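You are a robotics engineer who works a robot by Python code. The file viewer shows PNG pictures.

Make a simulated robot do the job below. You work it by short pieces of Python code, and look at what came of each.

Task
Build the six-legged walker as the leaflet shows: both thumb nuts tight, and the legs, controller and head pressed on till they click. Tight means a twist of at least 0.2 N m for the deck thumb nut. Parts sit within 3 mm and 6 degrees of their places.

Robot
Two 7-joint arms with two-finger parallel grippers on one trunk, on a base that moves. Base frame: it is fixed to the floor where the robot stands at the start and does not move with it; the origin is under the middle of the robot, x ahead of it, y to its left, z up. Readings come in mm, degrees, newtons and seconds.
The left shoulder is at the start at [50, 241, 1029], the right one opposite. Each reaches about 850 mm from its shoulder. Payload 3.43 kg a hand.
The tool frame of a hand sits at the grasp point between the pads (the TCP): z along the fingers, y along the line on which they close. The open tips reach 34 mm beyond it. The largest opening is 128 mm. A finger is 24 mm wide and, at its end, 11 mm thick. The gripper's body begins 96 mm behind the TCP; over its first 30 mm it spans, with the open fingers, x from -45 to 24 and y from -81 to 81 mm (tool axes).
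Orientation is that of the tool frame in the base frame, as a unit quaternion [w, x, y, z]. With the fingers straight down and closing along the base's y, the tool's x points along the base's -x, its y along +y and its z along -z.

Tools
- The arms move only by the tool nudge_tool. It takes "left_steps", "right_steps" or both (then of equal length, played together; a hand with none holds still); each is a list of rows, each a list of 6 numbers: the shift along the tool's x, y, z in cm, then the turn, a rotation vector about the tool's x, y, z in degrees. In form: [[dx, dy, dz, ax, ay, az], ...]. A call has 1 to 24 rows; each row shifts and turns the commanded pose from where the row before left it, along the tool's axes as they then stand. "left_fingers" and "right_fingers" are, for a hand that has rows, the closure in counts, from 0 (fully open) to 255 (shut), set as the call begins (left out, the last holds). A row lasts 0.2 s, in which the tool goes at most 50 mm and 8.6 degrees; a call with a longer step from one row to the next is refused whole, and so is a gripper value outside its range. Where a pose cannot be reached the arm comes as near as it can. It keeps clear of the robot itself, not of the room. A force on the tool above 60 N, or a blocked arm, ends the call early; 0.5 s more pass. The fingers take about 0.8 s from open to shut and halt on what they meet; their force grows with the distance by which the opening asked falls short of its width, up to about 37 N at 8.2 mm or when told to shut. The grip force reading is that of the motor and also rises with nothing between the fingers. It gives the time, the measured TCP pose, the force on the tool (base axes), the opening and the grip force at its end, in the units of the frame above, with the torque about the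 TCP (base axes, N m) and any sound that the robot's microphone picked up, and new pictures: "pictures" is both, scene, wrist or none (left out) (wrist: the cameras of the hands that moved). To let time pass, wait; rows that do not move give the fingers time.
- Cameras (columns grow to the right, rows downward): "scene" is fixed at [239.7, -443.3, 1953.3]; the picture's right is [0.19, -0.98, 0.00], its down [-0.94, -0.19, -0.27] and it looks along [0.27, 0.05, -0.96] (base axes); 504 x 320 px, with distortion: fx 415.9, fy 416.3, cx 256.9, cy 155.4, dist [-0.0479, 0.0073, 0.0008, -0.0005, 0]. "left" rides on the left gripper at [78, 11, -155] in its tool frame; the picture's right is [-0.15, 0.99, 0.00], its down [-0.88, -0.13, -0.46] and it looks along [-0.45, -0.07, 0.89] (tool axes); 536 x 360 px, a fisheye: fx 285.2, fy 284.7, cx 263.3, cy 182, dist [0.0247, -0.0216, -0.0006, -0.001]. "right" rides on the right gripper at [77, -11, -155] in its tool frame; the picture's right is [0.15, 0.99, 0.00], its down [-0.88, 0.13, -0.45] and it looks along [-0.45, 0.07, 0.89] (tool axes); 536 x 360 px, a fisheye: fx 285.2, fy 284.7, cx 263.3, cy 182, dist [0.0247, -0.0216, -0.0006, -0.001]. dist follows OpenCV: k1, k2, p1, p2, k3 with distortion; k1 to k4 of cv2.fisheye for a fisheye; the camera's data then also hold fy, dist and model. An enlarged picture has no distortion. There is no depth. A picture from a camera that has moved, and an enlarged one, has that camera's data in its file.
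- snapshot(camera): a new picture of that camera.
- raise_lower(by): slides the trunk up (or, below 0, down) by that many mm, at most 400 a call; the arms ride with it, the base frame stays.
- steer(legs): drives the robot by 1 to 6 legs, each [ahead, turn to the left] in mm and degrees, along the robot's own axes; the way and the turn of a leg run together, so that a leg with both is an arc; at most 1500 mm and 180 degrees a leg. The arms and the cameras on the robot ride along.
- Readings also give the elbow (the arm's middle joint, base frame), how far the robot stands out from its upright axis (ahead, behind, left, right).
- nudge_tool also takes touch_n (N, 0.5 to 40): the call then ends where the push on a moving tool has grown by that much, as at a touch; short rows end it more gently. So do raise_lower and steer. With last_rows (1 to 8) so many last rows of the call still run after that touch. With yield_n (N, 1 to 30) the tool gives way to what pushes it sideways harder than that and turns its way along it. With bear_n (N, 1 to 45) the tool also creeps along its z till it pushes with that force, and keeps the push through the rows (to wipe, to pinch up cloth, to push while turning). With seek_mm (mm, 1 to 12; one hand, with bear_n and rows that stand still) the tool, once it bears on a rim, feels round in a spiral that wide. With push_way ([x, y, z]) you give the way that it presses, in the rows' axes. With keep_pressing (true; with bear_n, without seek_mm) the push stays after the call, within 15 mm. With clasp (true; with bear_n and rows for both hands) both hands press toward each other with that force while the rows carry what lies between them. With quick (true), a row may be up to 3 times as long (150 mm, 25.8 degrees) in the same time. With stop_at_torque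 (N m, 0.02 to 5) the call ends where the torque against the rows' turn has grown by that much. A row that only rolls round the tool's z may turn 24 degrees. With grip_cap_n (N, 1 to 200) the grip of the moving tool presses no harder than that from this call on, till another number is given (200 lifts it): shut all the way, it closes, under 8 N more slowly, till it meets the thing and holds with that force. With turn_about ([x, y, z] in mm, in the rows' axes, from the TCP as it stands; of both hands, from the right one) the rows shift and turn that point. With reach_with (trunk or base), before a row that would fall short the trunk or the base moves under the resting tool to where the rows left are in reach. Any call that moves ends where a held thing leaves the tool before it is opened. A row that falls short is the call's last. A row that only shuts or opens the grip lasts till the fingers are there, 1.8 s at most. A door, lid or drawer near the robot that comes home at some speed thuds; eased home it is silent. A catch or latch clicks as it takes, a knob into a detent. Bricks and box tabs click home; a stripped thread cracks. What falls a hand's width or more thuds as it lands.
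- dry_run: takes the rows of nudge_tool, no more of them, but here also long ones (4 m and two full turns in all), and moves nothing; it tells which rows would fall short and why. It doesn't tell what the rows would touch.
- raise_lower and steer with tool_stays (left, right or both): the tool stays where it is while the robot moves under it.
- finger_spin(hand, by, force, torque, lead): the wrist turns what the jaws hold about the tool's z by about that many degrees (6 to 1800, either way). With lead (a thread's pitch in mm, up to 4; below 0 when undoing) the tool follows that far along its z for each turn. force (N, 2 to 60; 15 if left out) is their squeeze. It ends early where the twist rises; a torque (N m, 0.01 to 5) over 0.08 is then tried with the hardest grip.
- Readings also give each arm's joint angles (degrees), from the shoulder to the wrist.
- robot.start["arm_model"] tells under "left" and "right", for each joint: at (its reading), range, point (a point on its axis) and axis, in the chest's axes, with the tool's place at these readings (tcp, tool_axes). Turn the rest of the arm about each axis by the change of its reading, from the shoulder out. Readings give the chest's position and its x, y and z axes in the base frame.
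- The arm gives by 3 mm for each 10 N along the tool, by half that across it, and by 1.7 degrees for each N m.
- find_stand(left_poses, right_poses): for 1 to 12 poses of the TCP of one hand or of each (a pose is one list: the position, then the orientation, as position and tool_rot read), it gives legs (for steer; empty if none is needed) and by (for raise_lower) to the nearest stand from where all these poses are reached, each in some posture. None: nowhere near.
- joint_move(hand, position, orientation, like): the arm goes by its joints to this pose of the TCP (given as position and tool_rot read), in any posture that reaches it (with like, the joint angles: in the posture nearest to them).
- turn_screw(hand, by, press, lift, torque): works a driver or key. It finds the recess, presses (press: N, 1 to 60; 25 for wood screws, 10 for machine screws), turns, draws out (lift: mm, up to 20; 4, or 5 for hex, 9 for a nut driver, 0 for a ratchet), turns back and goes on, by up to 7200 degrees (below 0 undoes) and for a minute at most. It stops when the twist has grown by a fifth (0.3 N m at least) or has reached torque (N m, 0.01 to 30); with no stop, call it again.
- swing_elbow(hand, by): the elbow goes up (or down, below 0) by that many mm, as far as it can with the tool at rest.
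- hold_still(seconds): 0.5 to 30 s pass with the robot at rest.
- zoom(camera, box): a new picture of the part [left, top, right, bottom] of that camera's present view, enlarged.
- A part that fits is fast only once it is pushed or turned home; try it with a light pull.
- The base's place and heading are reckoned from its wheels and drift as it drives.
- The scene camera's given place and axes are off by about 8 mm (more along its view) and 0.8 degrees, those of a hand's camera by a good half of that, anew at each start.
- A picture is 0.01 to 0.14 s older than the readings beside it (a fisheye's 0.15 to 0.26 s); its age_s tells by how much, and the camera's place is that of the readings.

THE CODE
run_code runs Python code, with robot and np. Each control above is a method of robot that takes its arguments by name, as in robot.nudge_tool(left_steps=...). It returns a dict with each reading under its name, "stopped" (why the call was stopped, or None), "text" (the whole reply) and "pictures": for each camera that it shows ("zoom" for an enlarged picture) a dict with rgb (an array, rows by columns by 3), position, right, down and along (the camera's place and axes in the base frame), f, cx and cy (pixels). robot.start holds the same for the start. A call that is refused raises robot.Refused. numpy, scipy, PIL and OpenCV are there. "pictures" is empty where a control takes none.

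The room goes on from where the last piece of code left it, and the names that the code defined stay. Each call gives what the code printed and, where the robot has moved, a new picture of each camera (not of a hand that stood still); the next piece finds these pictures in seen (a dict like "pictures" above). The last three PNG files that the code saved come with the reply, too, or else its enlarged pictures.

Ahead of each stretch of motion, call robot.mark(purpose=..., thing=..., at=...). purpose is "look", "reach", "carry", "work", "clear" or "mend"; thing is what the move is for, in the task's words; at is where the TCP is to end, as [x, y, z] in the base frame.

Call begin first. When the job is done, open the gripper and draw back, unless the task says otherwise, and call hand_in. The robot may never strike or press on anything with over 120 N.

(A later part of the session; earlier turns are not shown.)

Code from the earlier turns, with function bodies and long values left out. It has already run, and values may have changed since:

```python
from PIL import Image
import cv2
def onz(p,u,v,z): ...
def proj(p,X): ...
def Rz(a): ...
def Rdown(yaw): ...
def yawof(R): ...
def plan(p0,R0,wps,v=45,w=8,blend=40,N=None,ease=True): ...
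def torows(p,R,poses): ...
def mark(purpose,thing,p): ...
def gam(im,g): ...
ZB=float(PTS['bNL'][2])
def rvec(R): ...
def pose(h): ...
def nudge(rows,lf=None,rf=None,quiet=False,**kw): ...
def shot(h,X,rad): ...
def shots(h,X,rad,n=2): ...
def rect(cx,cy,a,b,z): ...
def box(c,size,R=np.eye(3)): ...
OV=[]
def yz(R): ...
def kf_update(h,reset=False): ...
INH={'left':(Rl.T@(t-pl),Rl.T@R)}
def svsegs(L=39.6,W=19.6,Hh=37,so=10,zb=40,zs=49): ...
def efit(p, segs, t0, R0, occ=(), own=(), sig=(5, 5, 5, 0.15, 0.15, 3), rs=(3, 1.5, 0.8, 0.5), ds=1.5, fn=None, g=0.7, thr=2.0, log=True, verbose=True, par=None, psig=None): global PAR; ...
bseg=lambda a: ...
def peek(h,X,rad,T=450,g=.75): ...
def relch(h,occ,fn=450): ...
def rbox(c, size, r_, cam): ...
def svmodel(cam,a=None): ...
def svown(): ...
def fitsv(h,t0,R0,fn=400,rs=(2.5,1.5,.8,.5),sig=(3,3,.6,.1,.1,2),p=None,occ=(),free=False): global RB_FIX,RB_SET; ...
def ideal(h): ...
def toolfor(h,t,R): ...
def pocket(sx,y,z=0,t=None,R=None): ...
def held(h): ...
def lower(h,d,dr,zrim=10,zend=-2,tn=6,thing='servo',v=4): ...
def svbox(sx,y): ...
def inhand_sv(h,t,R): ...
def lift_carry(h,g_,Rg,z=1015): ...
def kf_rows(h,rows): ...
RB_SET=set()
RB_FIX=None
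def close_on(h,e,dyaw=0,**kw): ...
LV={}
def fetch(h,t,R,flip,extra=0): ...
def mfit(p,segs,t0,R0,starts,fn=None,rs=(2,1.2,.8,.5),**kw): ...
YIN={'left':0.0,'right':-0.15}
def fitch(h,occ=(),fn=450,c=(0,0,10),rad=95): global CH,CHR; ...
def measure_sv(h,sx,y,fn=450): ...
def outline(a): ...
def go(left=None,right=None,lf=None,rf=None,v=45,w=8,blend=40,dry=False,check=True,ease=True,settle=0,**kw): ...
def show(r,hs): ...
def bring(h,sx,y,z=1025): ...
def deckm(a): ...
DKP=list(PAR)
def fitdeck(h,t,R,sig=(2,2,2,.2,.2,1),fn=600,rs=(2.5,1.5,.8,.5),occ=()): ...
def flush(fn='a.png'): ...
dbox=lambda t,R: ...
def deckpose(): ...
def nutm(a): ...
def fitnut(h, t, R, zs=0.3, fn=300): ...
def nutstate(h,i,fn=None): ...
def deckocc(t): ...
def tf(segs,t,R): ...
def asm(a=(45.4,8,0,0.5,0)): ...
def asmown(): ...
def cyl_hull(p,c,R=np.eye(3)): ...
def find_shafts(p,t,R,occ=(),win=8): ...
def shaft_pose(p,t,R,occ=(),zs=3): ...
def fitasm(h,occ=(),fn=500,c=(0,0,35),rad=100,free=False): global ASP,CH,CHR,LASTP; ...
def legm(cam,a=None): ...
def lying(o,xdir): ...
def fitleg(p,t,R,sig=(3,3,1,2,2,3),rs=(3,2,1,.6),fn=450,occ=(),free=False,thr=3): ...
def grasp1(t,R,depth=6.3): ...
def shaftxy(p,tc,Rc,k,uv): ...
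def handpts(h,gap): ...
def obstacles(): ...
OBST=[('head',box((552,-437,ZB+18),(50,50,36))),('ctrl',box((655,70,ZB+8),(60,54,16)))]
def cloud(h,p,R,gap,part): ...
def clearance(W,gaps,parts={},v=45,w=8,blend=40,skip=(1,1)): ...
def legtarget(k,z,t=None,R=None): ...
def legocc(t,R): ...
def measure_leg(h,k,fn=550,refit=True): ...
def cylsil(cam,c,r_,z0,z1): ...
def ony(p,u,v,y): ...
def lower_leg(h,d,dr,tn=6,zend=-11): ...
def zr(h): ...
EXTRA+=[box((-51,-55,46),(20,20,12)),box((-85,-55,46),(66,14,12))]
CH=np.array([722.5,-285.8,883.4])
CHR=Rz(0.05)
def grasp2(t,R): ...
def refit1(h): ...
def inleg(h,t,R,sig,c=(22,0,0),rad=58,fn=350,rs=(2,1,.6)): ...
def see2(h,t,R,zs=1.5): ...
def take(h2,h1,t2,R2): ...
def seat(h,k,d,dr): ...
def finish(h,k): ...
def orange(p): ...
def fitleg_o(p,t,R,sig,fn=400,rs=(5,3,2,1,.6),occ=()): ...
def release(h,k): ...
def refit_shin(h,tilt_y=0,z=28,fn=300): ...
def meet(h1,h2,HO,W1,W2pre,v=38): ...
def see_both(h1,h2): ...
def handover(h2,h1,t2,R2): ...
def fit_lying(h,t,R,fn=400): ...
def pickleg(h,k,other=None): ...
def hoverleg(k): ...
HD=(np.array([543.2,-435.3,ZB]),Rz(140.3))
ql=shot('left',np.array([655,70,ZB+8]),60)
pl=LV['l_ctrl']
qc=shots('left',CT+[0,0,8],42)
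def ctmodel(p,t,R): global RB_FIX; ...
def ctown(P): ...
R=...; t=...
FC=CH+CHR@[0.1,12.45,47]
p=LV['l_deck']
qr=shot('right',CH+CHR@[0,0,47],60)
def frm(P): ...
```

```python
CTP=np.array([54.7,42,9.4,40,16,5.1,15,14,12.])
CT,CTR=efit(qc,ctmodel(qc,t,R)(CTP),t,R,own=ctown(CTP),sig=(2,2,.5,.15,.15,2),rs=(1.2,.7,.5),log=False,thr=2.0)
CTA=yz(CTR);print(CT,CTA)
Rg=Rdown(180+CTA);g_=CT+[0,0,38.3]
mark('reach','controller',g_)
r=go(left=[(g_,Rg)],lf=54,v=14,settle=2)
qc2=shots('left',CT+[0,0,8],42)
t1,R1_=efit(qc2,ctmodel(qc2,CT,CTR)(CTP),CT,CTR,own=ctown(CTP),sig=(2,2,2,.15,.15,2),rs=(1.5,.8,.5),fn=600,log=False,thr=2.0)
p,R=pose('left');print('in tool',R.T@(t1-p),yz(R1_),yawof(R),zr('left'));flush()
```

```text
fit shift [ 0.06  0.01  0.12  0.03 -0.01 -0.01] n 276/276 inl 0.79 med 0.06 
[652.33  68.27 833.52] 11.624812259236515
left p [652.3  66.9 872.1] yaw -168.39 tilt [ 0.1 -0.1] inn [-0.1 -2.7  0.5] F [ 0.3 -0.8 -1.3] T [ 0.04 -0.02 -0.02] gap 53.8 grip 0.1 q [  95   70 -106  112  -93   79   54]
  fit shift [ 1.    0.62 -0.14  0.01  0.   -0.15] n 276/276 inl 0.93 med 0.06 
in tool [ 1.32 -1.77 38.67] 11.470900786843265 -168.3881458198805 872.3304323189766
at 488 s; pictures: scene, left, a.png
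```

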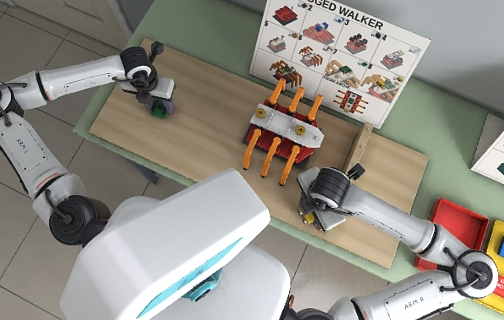

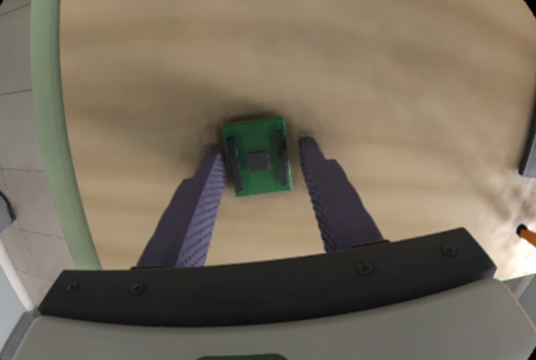

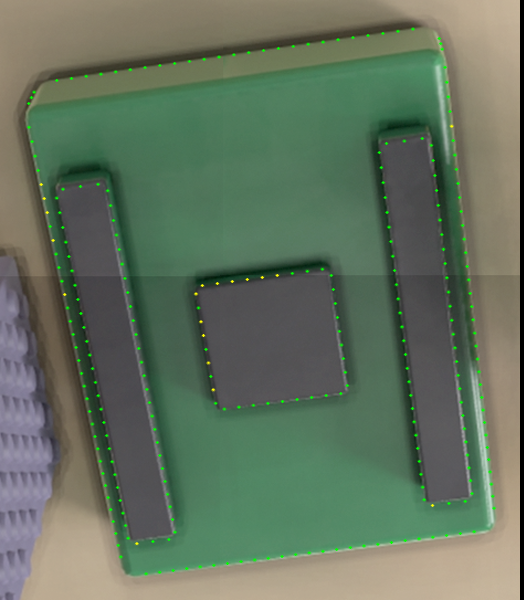

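```python
print(YIN)
r=nudge({'left':[[0.08,-0.14,0.05,0,0,0],[0]*6,[0]*6,[0]*6]},lf=30)
qc3=shots('left',CT+[0,0,8],42)
t1,R1_=efit(qc3,ctmodel(qc3,t1,R1_)(CTP),t1,R1_,own=ctown(CTP),sig=(2,2,2,.3,.3,2),rs=(1.5,.8,.5),fn=600,log=False,thr=2.0)
p,R=pose('left');print('in tool',R.T@(t1-p),yz(R1_),yawof(R),zr('left'));flush()
```

```text
{'left': 0.0, 'right': -0.15}
left p [652.8  68.4 871.9] yaw -168.38 tilt [ 0.2 -0.1] inn [ 0.  -0.1  1. ] F [-0.3 -0.2  1. ] T [ 0.01  0.   -0.01] gap 40.7 grip 37.0 q [  95   70 -106  112  -93   79   54]
  fit shift [-0.52 -0.52 -0.06  0.01  0.    0.35] n 229/276 inl 0.91 med 0.04 
in tool [-0.14 -0.05 38.58] 11.819782943270008 -168.38487516259497 872.5776986639744
at 489 s; pictures: scene, left, a.png
```

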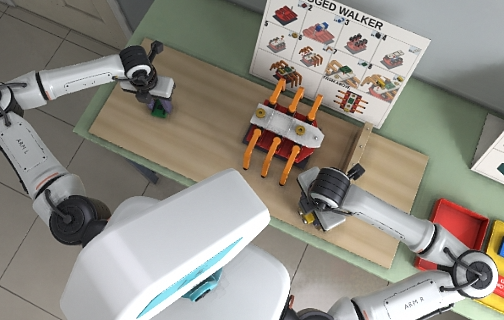

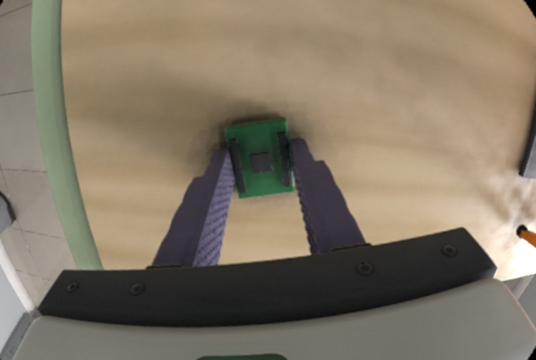

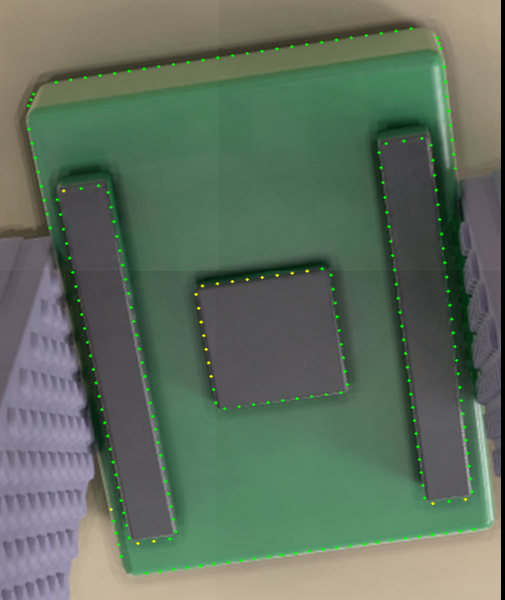

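```python
INH['left']=(R.T@(t1-p),R.T@R1_)
def cttarget(z,tc=None,Rc=None):
    tc=CH if tc is None else tc;Rc=CHR if Rc is None else Rc
    return tc+Rc@[0.1,12.45,45+z],Rc@Rz(-90+0.05)
OBST.pop('ctrl',None) if isinstance(OBST,dict) else None
g_,Rg=toolfor('left',*cttarget(13));print(g_,yawof(Rg))
W={'left':[(np.r_[p[:2],1000],R,70),(np.r_[g_[0],g_[1]+30,1020],Rg,25),(g_+[0,0,22],Rg,10),(g_,Rg)]}
import itertools
part=np.array(list(itertools.product((-27.5,0,27.5),(-21,0,21),(38.6,))))
clearance(W,{'left':41},{'left':part})
go(**W,dry=True)
print([np.round(x[0]) for x in plan(p,R,W['left'],45,8,40)])
```

```text
[ 723.3  -273.82  979.96] 89.75011289739938
('left', 'board') [25, 68, 99, 99, 99, 99, 99, 99, 99, 99, 99, 99, 99, 99, 99, 99, 99, 99]
('left', 'chassis') [99, 99, 99, 99, 99, 99, 99, 99, 92, 72, 55, 43, 38, 39, 41, 36, 15, 2]
('left', 'ctrl') [9, 52, 93, 99, 99, 99, 99, 99, 99, 99, 99, 99, 99, 99, 99, 99, 99, 99]
18 rows; every row is in reach
[array([653.,  68., 893.]), array([653.,  68., 936.]), array([655.,  59., 977.]), array([660.,  35., 997.]), array([ 666.,   12., 1003.]), array([ 671.,  -11., 1005.]), array([ 676.,  -35., 1007.]), array([ 681.,  -58., 1008.]), array([ 687.,  -81., 1010.]), array([ 692., -105., 1011.]), array([ 697., -128., 1013.]), array([ 702., -152., 1014.]), array([ 708., -175., 1016.]), array([ 713., -198., 1017.]), array([ 718., -222., 1019.]), array([ 723., -253., 1014.]), array([ 723., -274.,  993.]), array([ 723., -274.,  980.])]
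at 489 s; pictures: scene
```

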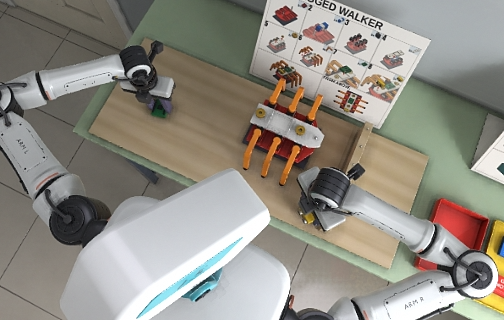

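```python
OBST[:]=[o for o in OBST if o[0]!='ctrl']
mark('carry','controller',g_-[0,0,13])
r=go(**W,settle=3)
def inct(h='left',fn=450):
    t,R=held(h);q=shots(h,t+[0,0,8],42)
    t,R=efit(q,ctmodel(q,t,R)(CTP),t,R,own=ctown(CTP),sig=(.5,.3,.5,.5,.5,.5),rs=(1.,.7,.5),fn=fn,log=False,thr=2.0)
    p,Rt=pose(h);INH[h]=(Rt.T@(t-p),Rt.T@R);print('in tool',INH[h][0],rvec(INH[h][1]@Rdown(0).T));return t,R
def measure_ct(refit=True,fn=700):
    t,R=inct() if refit else held('left')
    tc,Rc=fitasm('left',[box(t+R@[0,0,7],(56,43,15),R)],fn,c=(0,0,40),rad=95)
    tp,Rp=cttarget(0,tc,Rc);d=Rc.T@(t-tp);dr=rvec(R@Rp.T);print('off',d,dr);return d,dr
EXTRA.extend([box((0,-45,52),(26,26,14)),box((0,69,52),(26,26,14))]) if len(EXTRA)<14 else None
d,dr=measure_ct();flush()
```

```text
left p [ 722.7 -273.4  979.4] yaw 89.74 tilt [-0.1 -0.1] inn [-0.8  0.5 -0.7] F [-0.6 -0.2  0.9] T [-0.02 -0.03  0.  ] gap 40.7 grip 36.9 q [ 99  10 -92  80 -82  91 -20]
  fit shift [-0.03  0.03 -0.08  0.05  0.06 -0.03] n 230/276 inl 0.94 med 0.04 
in tool [-0.16 -0.02 38.66] [ -0.27  -0.24 179.83]
  shafts {} res [] shift [0. 0. 0. 0.]
  fit shift [-1.05 -0.49 -0.15 -0.13 -0.01 -0.05] n 429/2209 inl 0.78 med 0.12 
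asm [ 722.04 -286.7   883.23] [-0.13 -0.01 -0.15]
off [ 0.49  0.82 12.55] [ 0.22 -0.07  0.01]
at 493 s; pictures: scene, left, a.png
```

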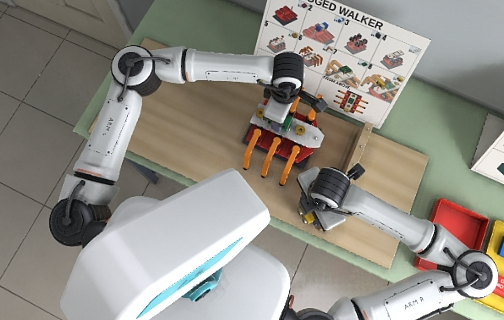

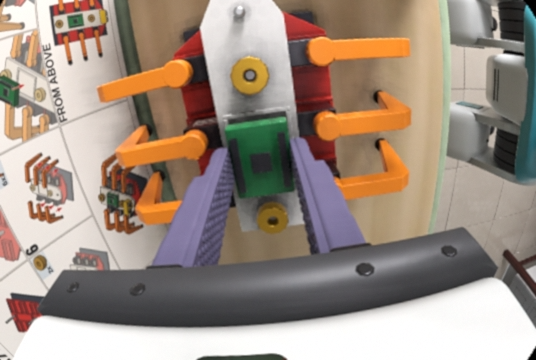

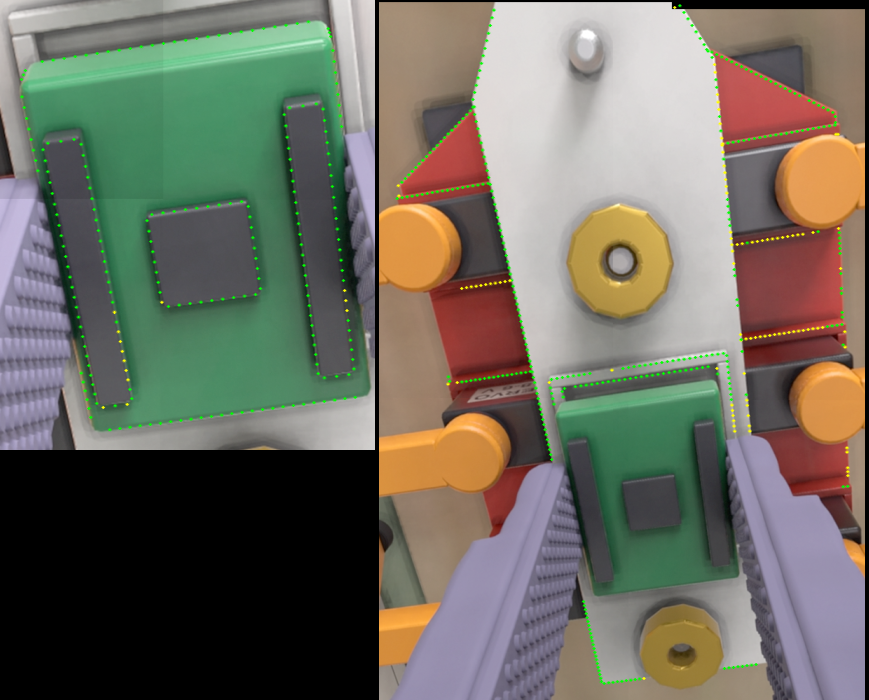

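```python
def deckseg():
    P_=list(DKP);P_[0]=0;P_[7]=2.7;D_=deckm(P_);o=D_[:6];fr=D_[-8:]
    return tf(o+fr*2,np.array([0,-57.,0]),Rz(-90))   # origin: frame centre on the deck top
def fitdk(h,occ,fn=800,c=(0,-20,0),rad=85,p=None):
    global LASTP
    t0=CH+CHR@[0.1,12.45,45]
    p=LASTP=shots(h,t0+c,rad) if p is None else p
    own=[box((0,-57,7),(24,24,14)),box((0,57,7),(24,24,14))]
    return efit(p,deckseg(),t0,CHR,occ=occ,own=own,sig=(1,1,1.,.15,.15,.5),rs=(1,.7,.5),fn=fn,log=False,thr=1.5)
t,R=held('left')
td,Rd=fitdk('left',[box(t+R@[0,0,7],(56,43,15),R)])
print(td,rvec(Rd),'off',Rd.T@(t-td),rvec(R@(Rd@Rz(-90)).T))
qp=peek('left',td+[0,-101,4],14,T=500,g=1.3)
flush()
```

```text
fit shift [-0.22 -0.82  0.55  0.09 -0.03  0.06] n 347/863 inl 0.98 med 0.06 
[ 721.95 -275.08  928.78] [ 0.09 -0.03 -0.09] off [ 0.71  1.79 11.97] [-0.01 -0.04  0.  ]
at 493 s; pictures: a.png
```

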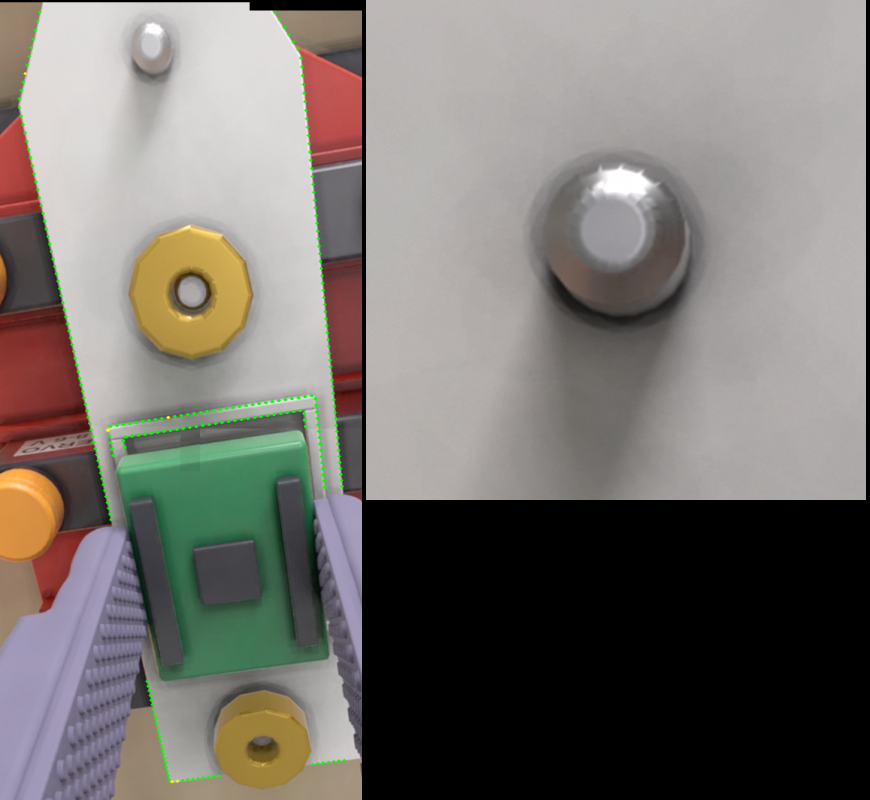

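```python
def draw(q,S,t,R,col=(0,255,0),im=None):
    im=gam(q['rgb'],1.2).copy() if im is None else im
    for a,b in S:
        a=np.array(a,float);b=np.array(b,float);n=max(2,int(np.linalg.norm(b-a)/1.5))
        for u in proj(q,(a+np.linspace(0,1,n)[:,None]*(b-a))@R.T+t): cv2.circle(im,(int(u[0]*16),int(u[1]*16)),14,col,-1,cv2.LINE_AA,4)
    return im
q=peek('left',td+[0,-28,3],28,T=1100);OV.clear()
im=draw(q,rect(0,0,43,55,2.7)+rect(0,0,49,61,2.7),td,Rd);im=draw(q,rect(0,0,49,61,0)[:1],td,Rd,(255,0,0),im)
OV.append(im[250:850]);flush()
pin_top=onz(qp,612-366,231,td[2]+8);print('pin top at z8',Rd.T@(pin_top-td))
pin_b=onz(qp,619-366,248,td[2]+0);print('pin base',Rd.T@(pin_b-td))
```

```text
pin top at z8 [  -0.05 -101.5     8.17]
pin base [   0.19 -101.64    0.17]
at 493 s; pictures: a.png
```

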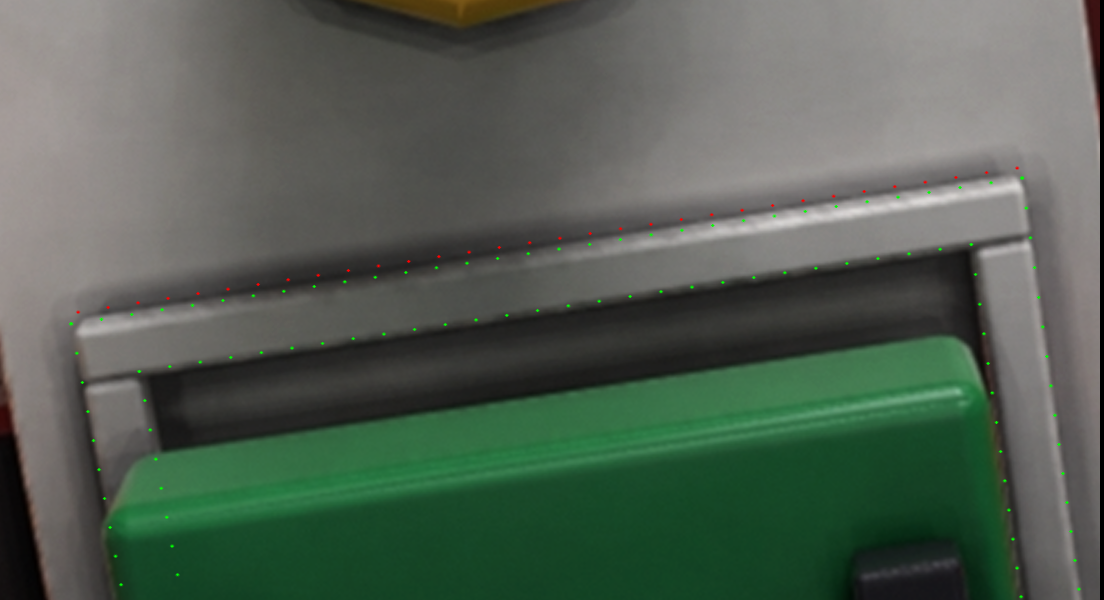

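```python
def offct(fn=600):
    t,R=held('left');td,Rd=fitdk('left',[box(t+R@[0,0,7],(56,43,15),R)],fn)
    d=Rd.T@(t-td);dr=rvec(R@(Rd@Rz(-90)).T);print('off',d,dr);return d,dr
d=Rd.T@(t-td);p,Rt=pose('left')
r=go(left=[(p-[d[0],d[1],d[2]-5.5],Rt)],v=4,settle=3,check=False)
d,dr=offct();flush()
```

```text
left p [ 721.9 -275.1  972.6] yaw 89.74 tilt [-0.  -0.1] inn [-0.1  0.2 -0.7] F [-0.3 -0.2 -0.8] T [-0.   -0.03  0.01] gap 40.7 grip 36.8 q [ 98  10 -92  80 -82  90 -20]
  fit shift [-0.6  -0.33 -0.14 -0.09 -0.01 -0.01] n 273/863 inl 0.90 med 0.04 
off [ 0.37 -0.44  5.85] [ 0.19 -0.11  0.06]
at 495 s; pictures: scene, left, a.png
```

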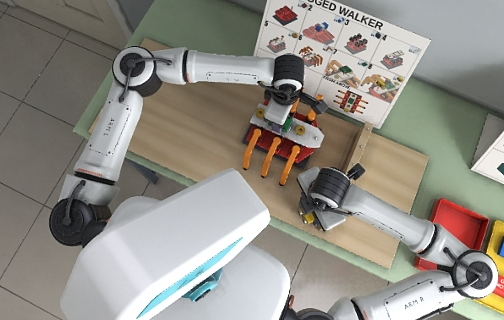

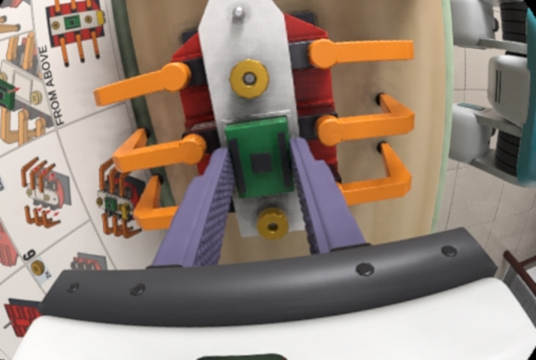

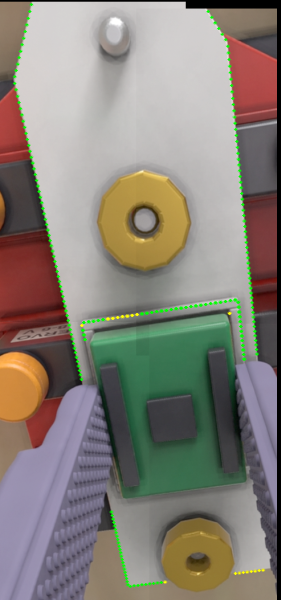

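```python
p,Rt=pose('left');c=p-[d[0],d[1]*.8,0]
mark('work','controller',c-[0,0,d[2]])
P1=plan(p,Rt,[(c-[0,0,1.5],Rt)],2.0,4,ease=False);P2=plan(*P1[-1],[(c-[0,0,d[2]+6],Rt)],2.0,4,ease=False)
z0=zr('left')
r=nudge({'left':torows(p,Rt,P1+P2)},touch_n=10)
print(zr('left')-z0)
kf_update('left',True)
inct(fn=500);d,dr=offct();flush()
```

```text
left p [ 721.8 -275.5  968.5] yaw 89.75 tilt [ 0.1 -0.2] inn [ 0.2 -0.7  7.7] F [-1.   0.6  0.4] T [-0.08 -0.02  0.04] gap 40.7 grip 36.7 q [ 98  10 -93  80 -82  90 -20]
  t 496.8 stopped stopped in row 7 (left hand): the force on the tool changed by as much as was asked; the commanded pose now lies on the row's line, as far along as the tool got ['heard: snap']
-3.7068649385469143
  fit shift [-0.02  0.06 -0.1  -0.04  0.08 -0.06] n 230/276 inl 0.88 med 0.05 
in tool [-0.23  0.   38.76] [ -0.2   -0.12 179.88]
  fit shift [-0.19 -1.02  0.57 -0.13 -0.01 -0.01] n 285/863 inl 0.92 med 0.06 
off [-0.06 -0.1   0.94] [ 0.04 -0.25  0.02]
at 497 s; pictures: scene, left, a.png
```

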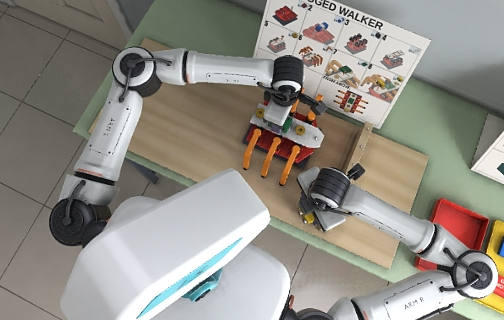

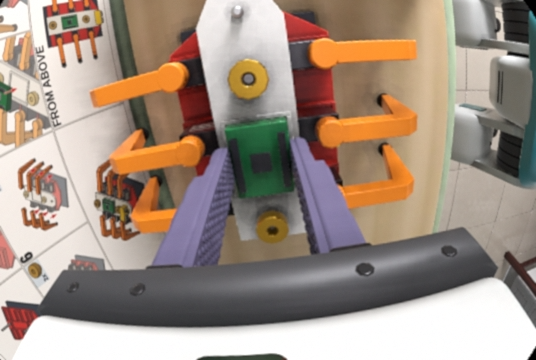

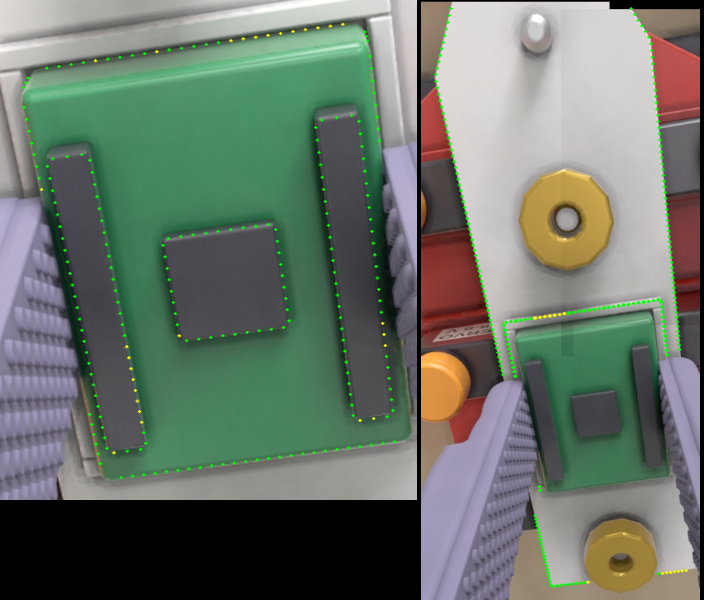

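```python
mark('work','controller',pose('left')[0]);z0=zr('left')
r=nudge({'left':[[0,0,-0.04,0,0,0]]*6},touch_n=2)
print('rose',zr('left')-z0,[l for l in r['text'].split('\n') if 'heard' in l])
kf_update('left',True);d,dr=offct();flush()
```

```text
left p [ 721.9 -275.4  968.5] yaw 89.76 tilt [ 0.2 -0.2] inn [ 0.1  0.  -2.4] F [ 0.2  0.6 -1. ] T [-0.09 -0.03 -0.02] gap 40.7 grip 37.0 q [ 98  10 -93  80 -82  90 -20]
  t 498.1 stopped stopped in row 4 (left hand): the force on the tool changed by as much as was asked; the commanded pose now lies on the row's line, as far along as the tool got []
rose 0.00664214656637796 []
  fit shift [-0.12 -0.98  0.56 -0.13 -0.02 -0.01] n 283/863 inl 0.93 med 0.05 
off [-0.05 -0.12  0.96] [ 0.04 -0.25  0.03]
at 498 s; pictures: scene, a.png
```

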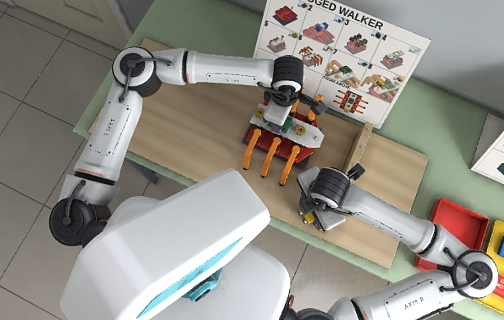

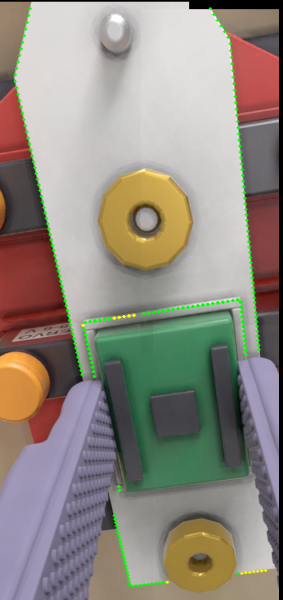

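```python
print(HD)
H0=np.array(HD[0],float)
qh=peek('right',H0+[0,0,18],40,T=600,g=.9)
qhs=peek('scene',H0+[0,0,18],40,T=600,g=.9)
flush('a.png')
print(pose('right'),zr('right'))
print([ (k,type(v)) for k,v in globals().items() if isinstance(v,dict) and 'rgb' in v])
```

```text
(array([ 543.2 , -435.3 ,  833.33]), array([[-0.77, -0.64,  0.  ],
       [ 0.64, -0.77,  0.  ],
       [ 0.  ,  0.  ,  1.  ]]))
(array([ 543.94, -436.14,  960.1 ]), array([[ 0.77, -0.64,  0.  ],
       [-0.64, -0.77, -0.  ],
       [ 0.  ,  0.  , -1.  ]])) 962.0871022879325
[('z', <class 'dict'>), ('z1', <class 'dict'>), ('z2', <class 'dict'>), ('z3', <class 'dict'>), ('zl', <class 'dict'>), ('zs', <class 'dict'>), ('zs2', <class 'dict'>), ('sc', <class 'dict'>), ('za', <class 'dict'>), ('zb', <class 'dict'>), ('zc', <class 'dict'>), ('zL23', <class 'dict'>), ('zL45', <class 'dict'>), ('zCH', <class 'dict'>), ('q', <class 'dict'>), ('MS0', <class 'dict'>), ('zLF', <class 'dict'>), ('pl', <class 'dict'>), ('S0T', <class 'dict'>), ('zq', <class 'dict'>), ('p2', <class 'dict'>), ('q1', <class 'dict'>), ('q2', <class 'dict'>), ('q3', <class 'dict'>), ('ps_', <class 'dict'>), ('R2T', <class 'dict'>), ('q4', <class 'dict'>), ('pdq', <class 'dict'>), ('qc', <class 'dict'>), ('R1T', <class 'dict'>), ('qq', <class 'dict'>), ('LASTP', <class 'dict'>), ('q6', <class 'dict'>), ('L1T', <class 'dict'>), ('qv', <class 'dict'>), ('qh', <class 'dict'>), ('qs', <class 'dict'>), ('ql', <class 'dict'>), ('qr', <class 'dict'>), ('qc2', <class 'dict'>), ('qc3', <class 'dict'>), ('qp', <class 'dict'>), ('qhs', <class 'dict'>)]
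at 498 s; pictures: a.png
```

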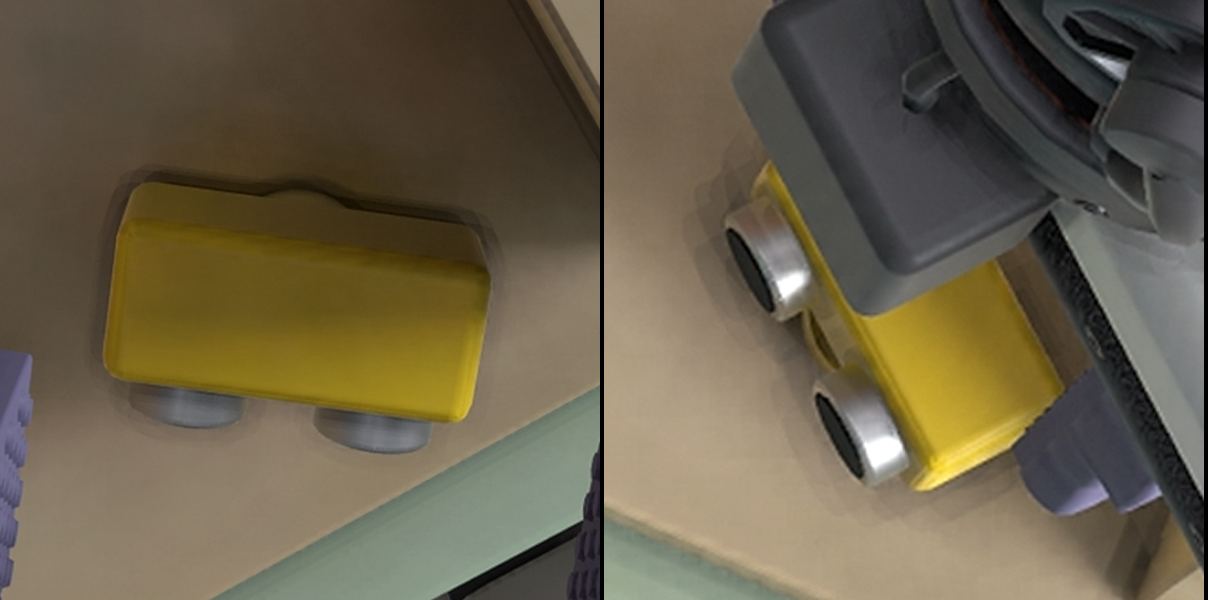

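```python
def crop(p,X,rad,T=400,g=.85):
    X=np.array(X,float);a=X-p['position'];dist=np.linalg.norm(a);a/=dist
    up=np.array([0,0,1.]);rr=np.cross(a,up);rr/=np.linalg.norm(rr);dn=np.cross(a,rr);F=T/2/(rad/dist)
    vv,uu=np.mgrid[0:T,0:T];P=p['position']+dist*(a+((uu.ravel()-T/2)/F)[:,None]*rr+((vv.ravel()-T/2)/F)[:,None]*dn)
    uv=proj(p,P).reshape(T,T,2).astype(np.float32);im=cv2.remap(p['rgb'],uv[...,0],uv[...,1],cv2.INTER_CUBIC)
    q=dict(position=p['position'],right=rr,down=dn,along=a,f=F,cx=T/2,cy=T/2,rgb=im);OV.append(gam(im,g));return q
VS={}
for k in ('S0T','L1T','R1T','R2T','q1','q2','q3','q4','q6','qv','qq','p2','pdq','ps_'):
    p=globals()[k]
    try:
        uv=proj(p,H0+[0,0,18])[0];ok=0<uv[0]<p['rgb'].shape[1] and 0<uv[1]<p['rgb'].shape[0] and (H0-p['position'])@p['along']>0
        print(k,p['position'],ok,p['f']/np.linalg.norm(H0-p['position']))
        if ok: VS[k]=crop(p,H0+[0,0,18],38)
    except Exception as e: print(k,e)
flush('a.png')
peek('scene',np.array([866+40,-480,826+70]),75,T=700,g=1);peek('left',np.array([866+40,-330,826+70]),70,T=700,g=1);flush('b.png')
```

```text
S0T [ 340.08 -373.04 1957.31] True 2.1855380434689295
L1T [ 467.25 -321.38 1467.7 ] True 2.0031561188770146
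R1T [ 487.77 -674.   1433.25] True 2.0060603075982297
R2T [ 645.   -293.22 1166.03] False 3.991294393764829
q1 [ 710.51 -317.22 1102.45] False 8.185309127408694
q2 [ 340.08 -373.04 1957.31] False 7.483212510789876
q3 [ 340.08 -373.04 1957.31] False 6.578692274548706
q4 [ 340.08 -373.04 1957.31] False 8.96693855708592
q6 [ 563.27 -420.34 1150.12] False 5.349592593161402
qv [ 487.77 -674.   1433.25] True 2.0060603075982297
qq [ 779.01 -440.   1125.87] False 2.7880960244046515
p2 [ 625.62 -491.49 1083.04] False 5.7423951090106895
pdq [ 548.85   21.57 1066.52] False 2.4364784623097724
ps_ [ 340.08 -373.04 1957.31] False 2.626055091510527
at 498 s; pictures: a.png, b.png
```

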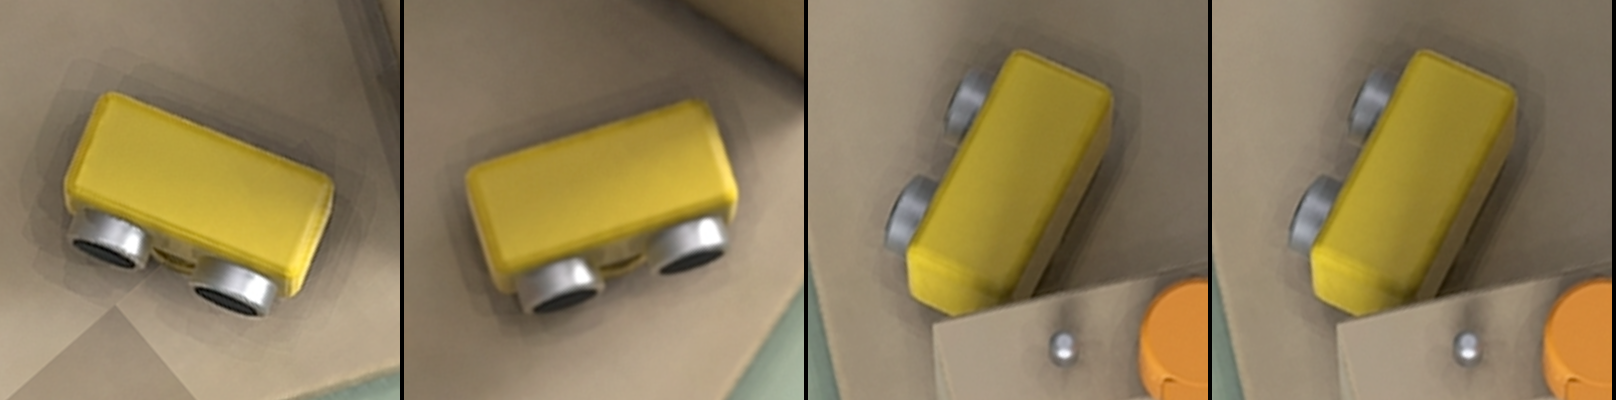

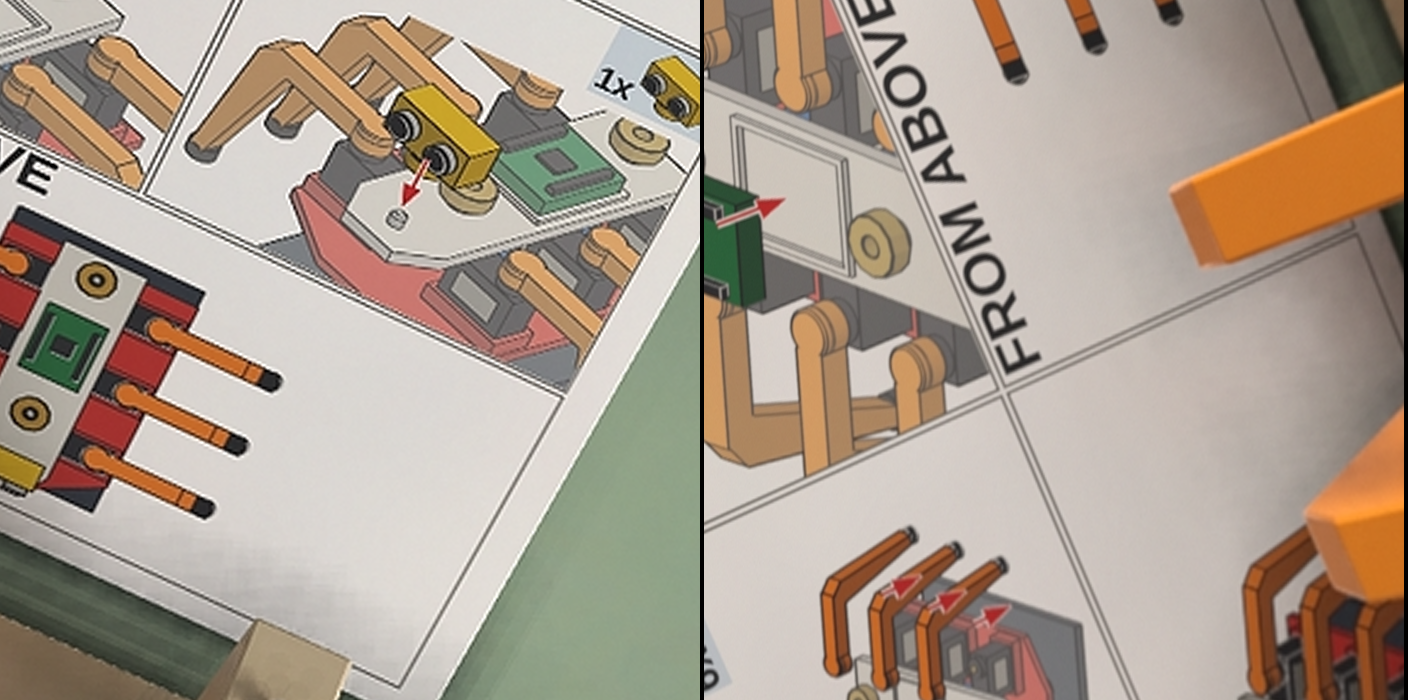

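```python
def hdmodel(p,t,R,neck=True):
    global RB_FIX
    cam=R.T@(p['position']-t);RB_FIX=None;RB_SET.clear();rbox((0,0,21),(20,46,24),2,cam);fx=set(RB_SET)
    a0=np.arctan2(cam[1],cam[0])
    def f(P):
        global RB_FIX
        Dp,Wd,z0,z1,nr,nx,rr=P;RB_FIX=fx
        S=rbox((0,0,(z0+z1)/2),(Dp,Wd,z1-z0),rr,cam);RB_FIX=None
        if neck:
            ac=0 if cam[0]>0 else np.pi
            c=[(nx+nr*np.cos(a),nr*np.sin(a),0.3) for a in ac+np.radians(np.linspace(-24,24,5))];S+=[(c[i],c[i+1]) for i in range(4)]*3
        return S
    return f
hdown=[box((13,s*12,21),(7,16,16)) for s in(-1,1)]
HDP=np.array([20,46,9,33,11,0,2.])
t,R=H0.copy(),HD[1].copy()
for nm,p in (('qh',qh),('qhs',qhs),('L1T',VS['L1T']),('S0T',VS['S0T']),('R1T',VS['R1T'])):
    t1,R1_=efit(p,hdmodel(p,t,R),t,R,own=hdown,sig=(2,2,.3,.1,.1,2),rs=(2,1.2,.7,.5),fn=380,log=False,thr=1.0,par=HDP,psig=[1,1,1.5,1,1,.1,.3],ds=1.0)
    print(nm,t1,yz(R1_))
flush()
```

```text
fit shift [ 1.11  0.02  0.02 -0.    0.    0.64] n 148/156 inl 0.99 med 0.05 [20.9  47.52  8.12 33.39  9.97  0.01  1.94]
qh [ 544.31 -435.28  833.35] 140.94342228273158
  fit shift [ 0.1  -0.48  0.01  0.    0.    0.26] n 79/156 inl 0.85 med 0.07 [21.45 46.43  8.43 33.26 10.86 -0.    1.95]
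qhs [ 543.3  -435.78  833.34] 140.56317593491332
  fit shift [ 0.98  0.02  0.02  0.01 -0.    0.71] n 118/156 inl 0.90 med 0.05 [20.13 47.78  8.72 33.28 10.94 -0.    1.99]
L1T [ 544.18 -435.28  833.35] 141.00565571216086
  fit shift [ 0.19 -0.92  0.    0.    0.    0.88] n 119/156 inl 0.97 med 0.05 [20.56 45.65  8.75 33.11 11.01 -0.    2.  ]
S0T [ 543.39 -436.22  833.33] 141.18247014557878
  fit shift [0.57 0.23 0.01 0.   0.   0.67] n 147/156 inl 0.88 med 0.07 [21.34 47.    8.49 33.23 10.15  0.01  1.89]
R1T [ 543.77 -435.07  833.34] 140.9671200546947
at 498 s; pictures: a.png
```

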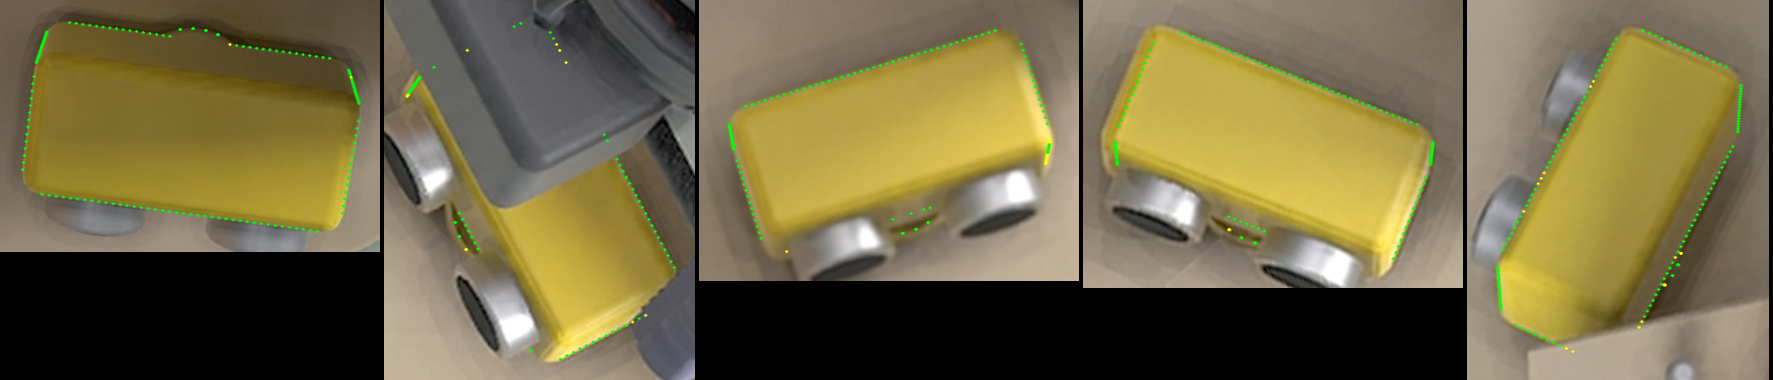

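```python
mark('clear','controller',np.array([600,-20,1060]))
r=nudge({'left':[[0,0,0.03,0,0,0],[0]*6]},lf=51);kf_update('left',0.05)
print([l for l in r['text'].split('\n') if 'heard' in l])
kf_update('right',True)
qh=peek('right',H0+[0,0,18],40,T=600,g=.9);OV.clear()
HDP=np.array([21.2,47.7,8.3,33.4,10.2,0,2.])
th,Rh=efit(qh,hdmodel(qh,H0+[1,0,0],Rz(141))(HDP),H0+[1,0,0],Rz(141),own=hdown,sig=(2,2,.5,.1,.1,2),rs=(2,1.2,.7,.5),fn=380,log=False,thr=1.0,ds=1.0)
print(th,yz(Rh),pose('right')[0])
# rack end, seen from the right camera
qk=peek('right',np.array([540,-482,900]),55,T=600,g=.9)
flush()
```

```text
left p [ 722.2 -275.5  968.5] yaw 89.73 tilt [0.1 0.1] inn [ 0.6 -0.1  0.7] F [-0.3  0.8 -1. ] T [ 0.02 -0.01  0.01] gap 50.8 grip 0.1 q [ 98  10 -93  80 -82  90 -20]
[]
  fit shift [-0.49 -0.38 -0.09  0.01  0.02  0.2 ] n 157/164 inl 0.93 med 0.07 
[ 543.71 -435.68  833.24] 141.20411039343205 [ 543.74 -436.65  960.91]
at 499 s; pictures: scene, left, a.png
```

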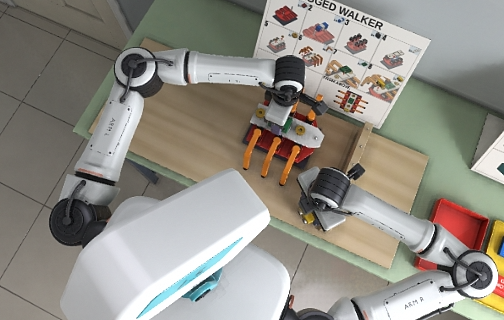

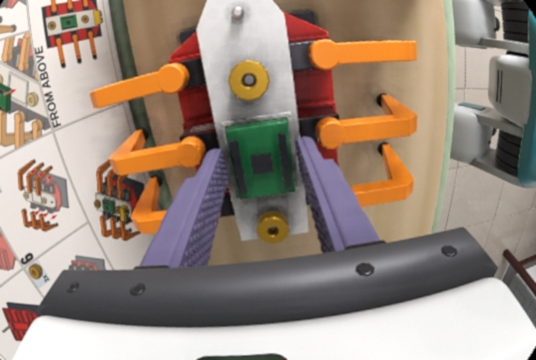

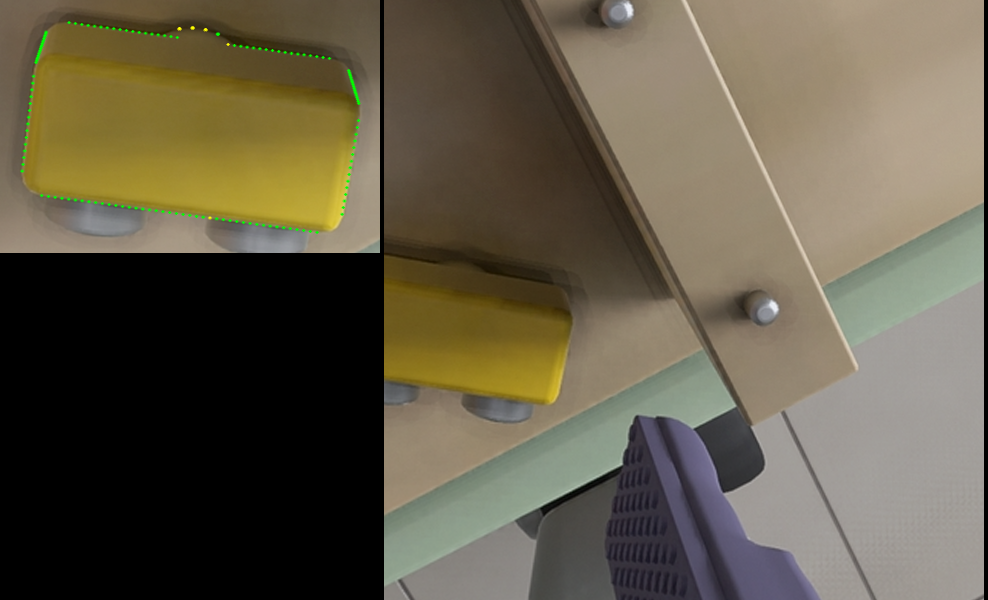

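```python
cn=onz(qk,752-384,426,916);cn2=onz(qk,857-384,369,916);e1=onz(qk,540-384,20,916);print(cn,cn2,e1)
Rg=Rdown(yz(Rh));g_=np.r_[th[:2],ZB+34+19]+Rg@[0,-0.6,0]
print(g_,Rg@[0,1,0])
for gap in (54,):
    P_=np.array([(x,gap/2+d_,0) for x in(-12,12) for d_ in(11,17)])@Rg.T+g_;print(P_)
print('corner in tool',Rg.T@(cn-g_),Rg.T@(e1-g_))
pl_,Rl=pose('left');pr_,Rr=pose('right')
W={'left':[(pl_+[0,0,55],Rl,30),(np.array([600,-20,1060.]),Rdown(125))],'right':[(np.r_[g_[:2],955],Rg,5),(np.r_[g_[:2],ZB+34+40],Rg)]}
clearance(W,{'left':51,'right':54});go(**W,dry=True)
```

```text
[ 518.65 -482.26  916.  ] [ 519.05 -503.37  916.  ] [ 597.25 -481.49  916.  ]
[ 544.08 -435.21  886.33] [-0.63 -0.78  0.  ]
[[ 510.92 -457.31  886.33]
 [ 507.16 -461.99  886.33]
 [ 529.63 -472.35  886.33]
 [ 525.87 -477.03  886.33]]
corner in tool [  9.66  52.6  -29.67] [ 70.43   2.76 -29.67]
('left', 'chassis') [13, 48, 54, 60, 79, 99, 99, 99, 99]
('right', 'rack') [7, 8, 8, 8, 8, 8, 3, 3, 3]
('right', 'head') [54, 47, 39, 32, 25, 18, 11, 6, 4]
9 rows; every row is in reach
at 499 s; pictures: scene
```

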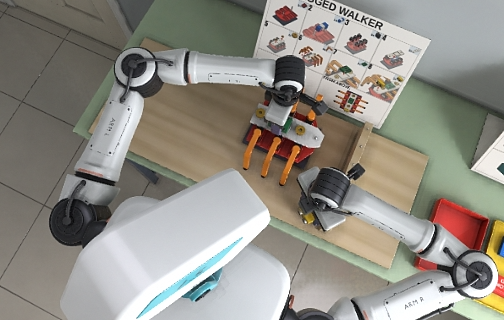

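```python
mark('reach','head',g_)
r=go(**W,rf=55,settle=2)
print([l for l in r['text'].split('\n') if 'heard' in l])
def fithd(t,R,sig=(2,2,1,.1,.1,2),fn=500,rs=(2,1.2,.7,.5),**kw):
    global qh
    qh=shots('right',t+[0,0,18],36)
    m=hdmodel(qh,t,R)
    t,R=efit(qh,m if 'par' in kw else m(HDP),t,R,own=hdown,sig=sig,rs=rs,fn=fn,log=False,thr=1.0,ds=1.0,**kw)
    p,Rt=pose('right');print('head',t,yz(R),'in tool',Rt.T@(t-p),rvec(R@Rz(-yawof(Rt))));return t,R
th,Rh=fithd(th,Rh,par=HDP,psig=[.7,.5,1,.5,.7,.05,.3]);flush()
```

```text
left p [ 601.7  -19.7 1057.9] yaw 125.05 tilt [-0.2 -0.1] inn [ 2.1  0.3 -2.6] F [-0.5 -0.3  0.6] T [ 0.04  0.01 -0.04] gap 50.8 grip 0.1 q [110  62 -86 121 -70 103   8]
right p [ 543.6 -435.2  907.5] yaw 141.10 tilt [-0.1  0. ] inn [-0.8  0.   0.3] F [0.3 0.4 0.1] T [-0.01  0.03  0.01] gap 54.8 grip 0.1 q [ 83  48 -87 136 -95  92 126]
[]
  fit shift [ 0.02  0.37  0.06 -0.    0.   -0.  ] n 164/164 inl 0.98 med 0.04 [21.05 47.82  8.31 33.38 10.02  0.    2.01]
head [ 543.72 -435.31  833.31] 141.20388126871256 in tool [ 0.31 -0.05 74.22] [0.01 0.02 0.1 ]
at 501 s; pictures: scene, right, left, a.png
```

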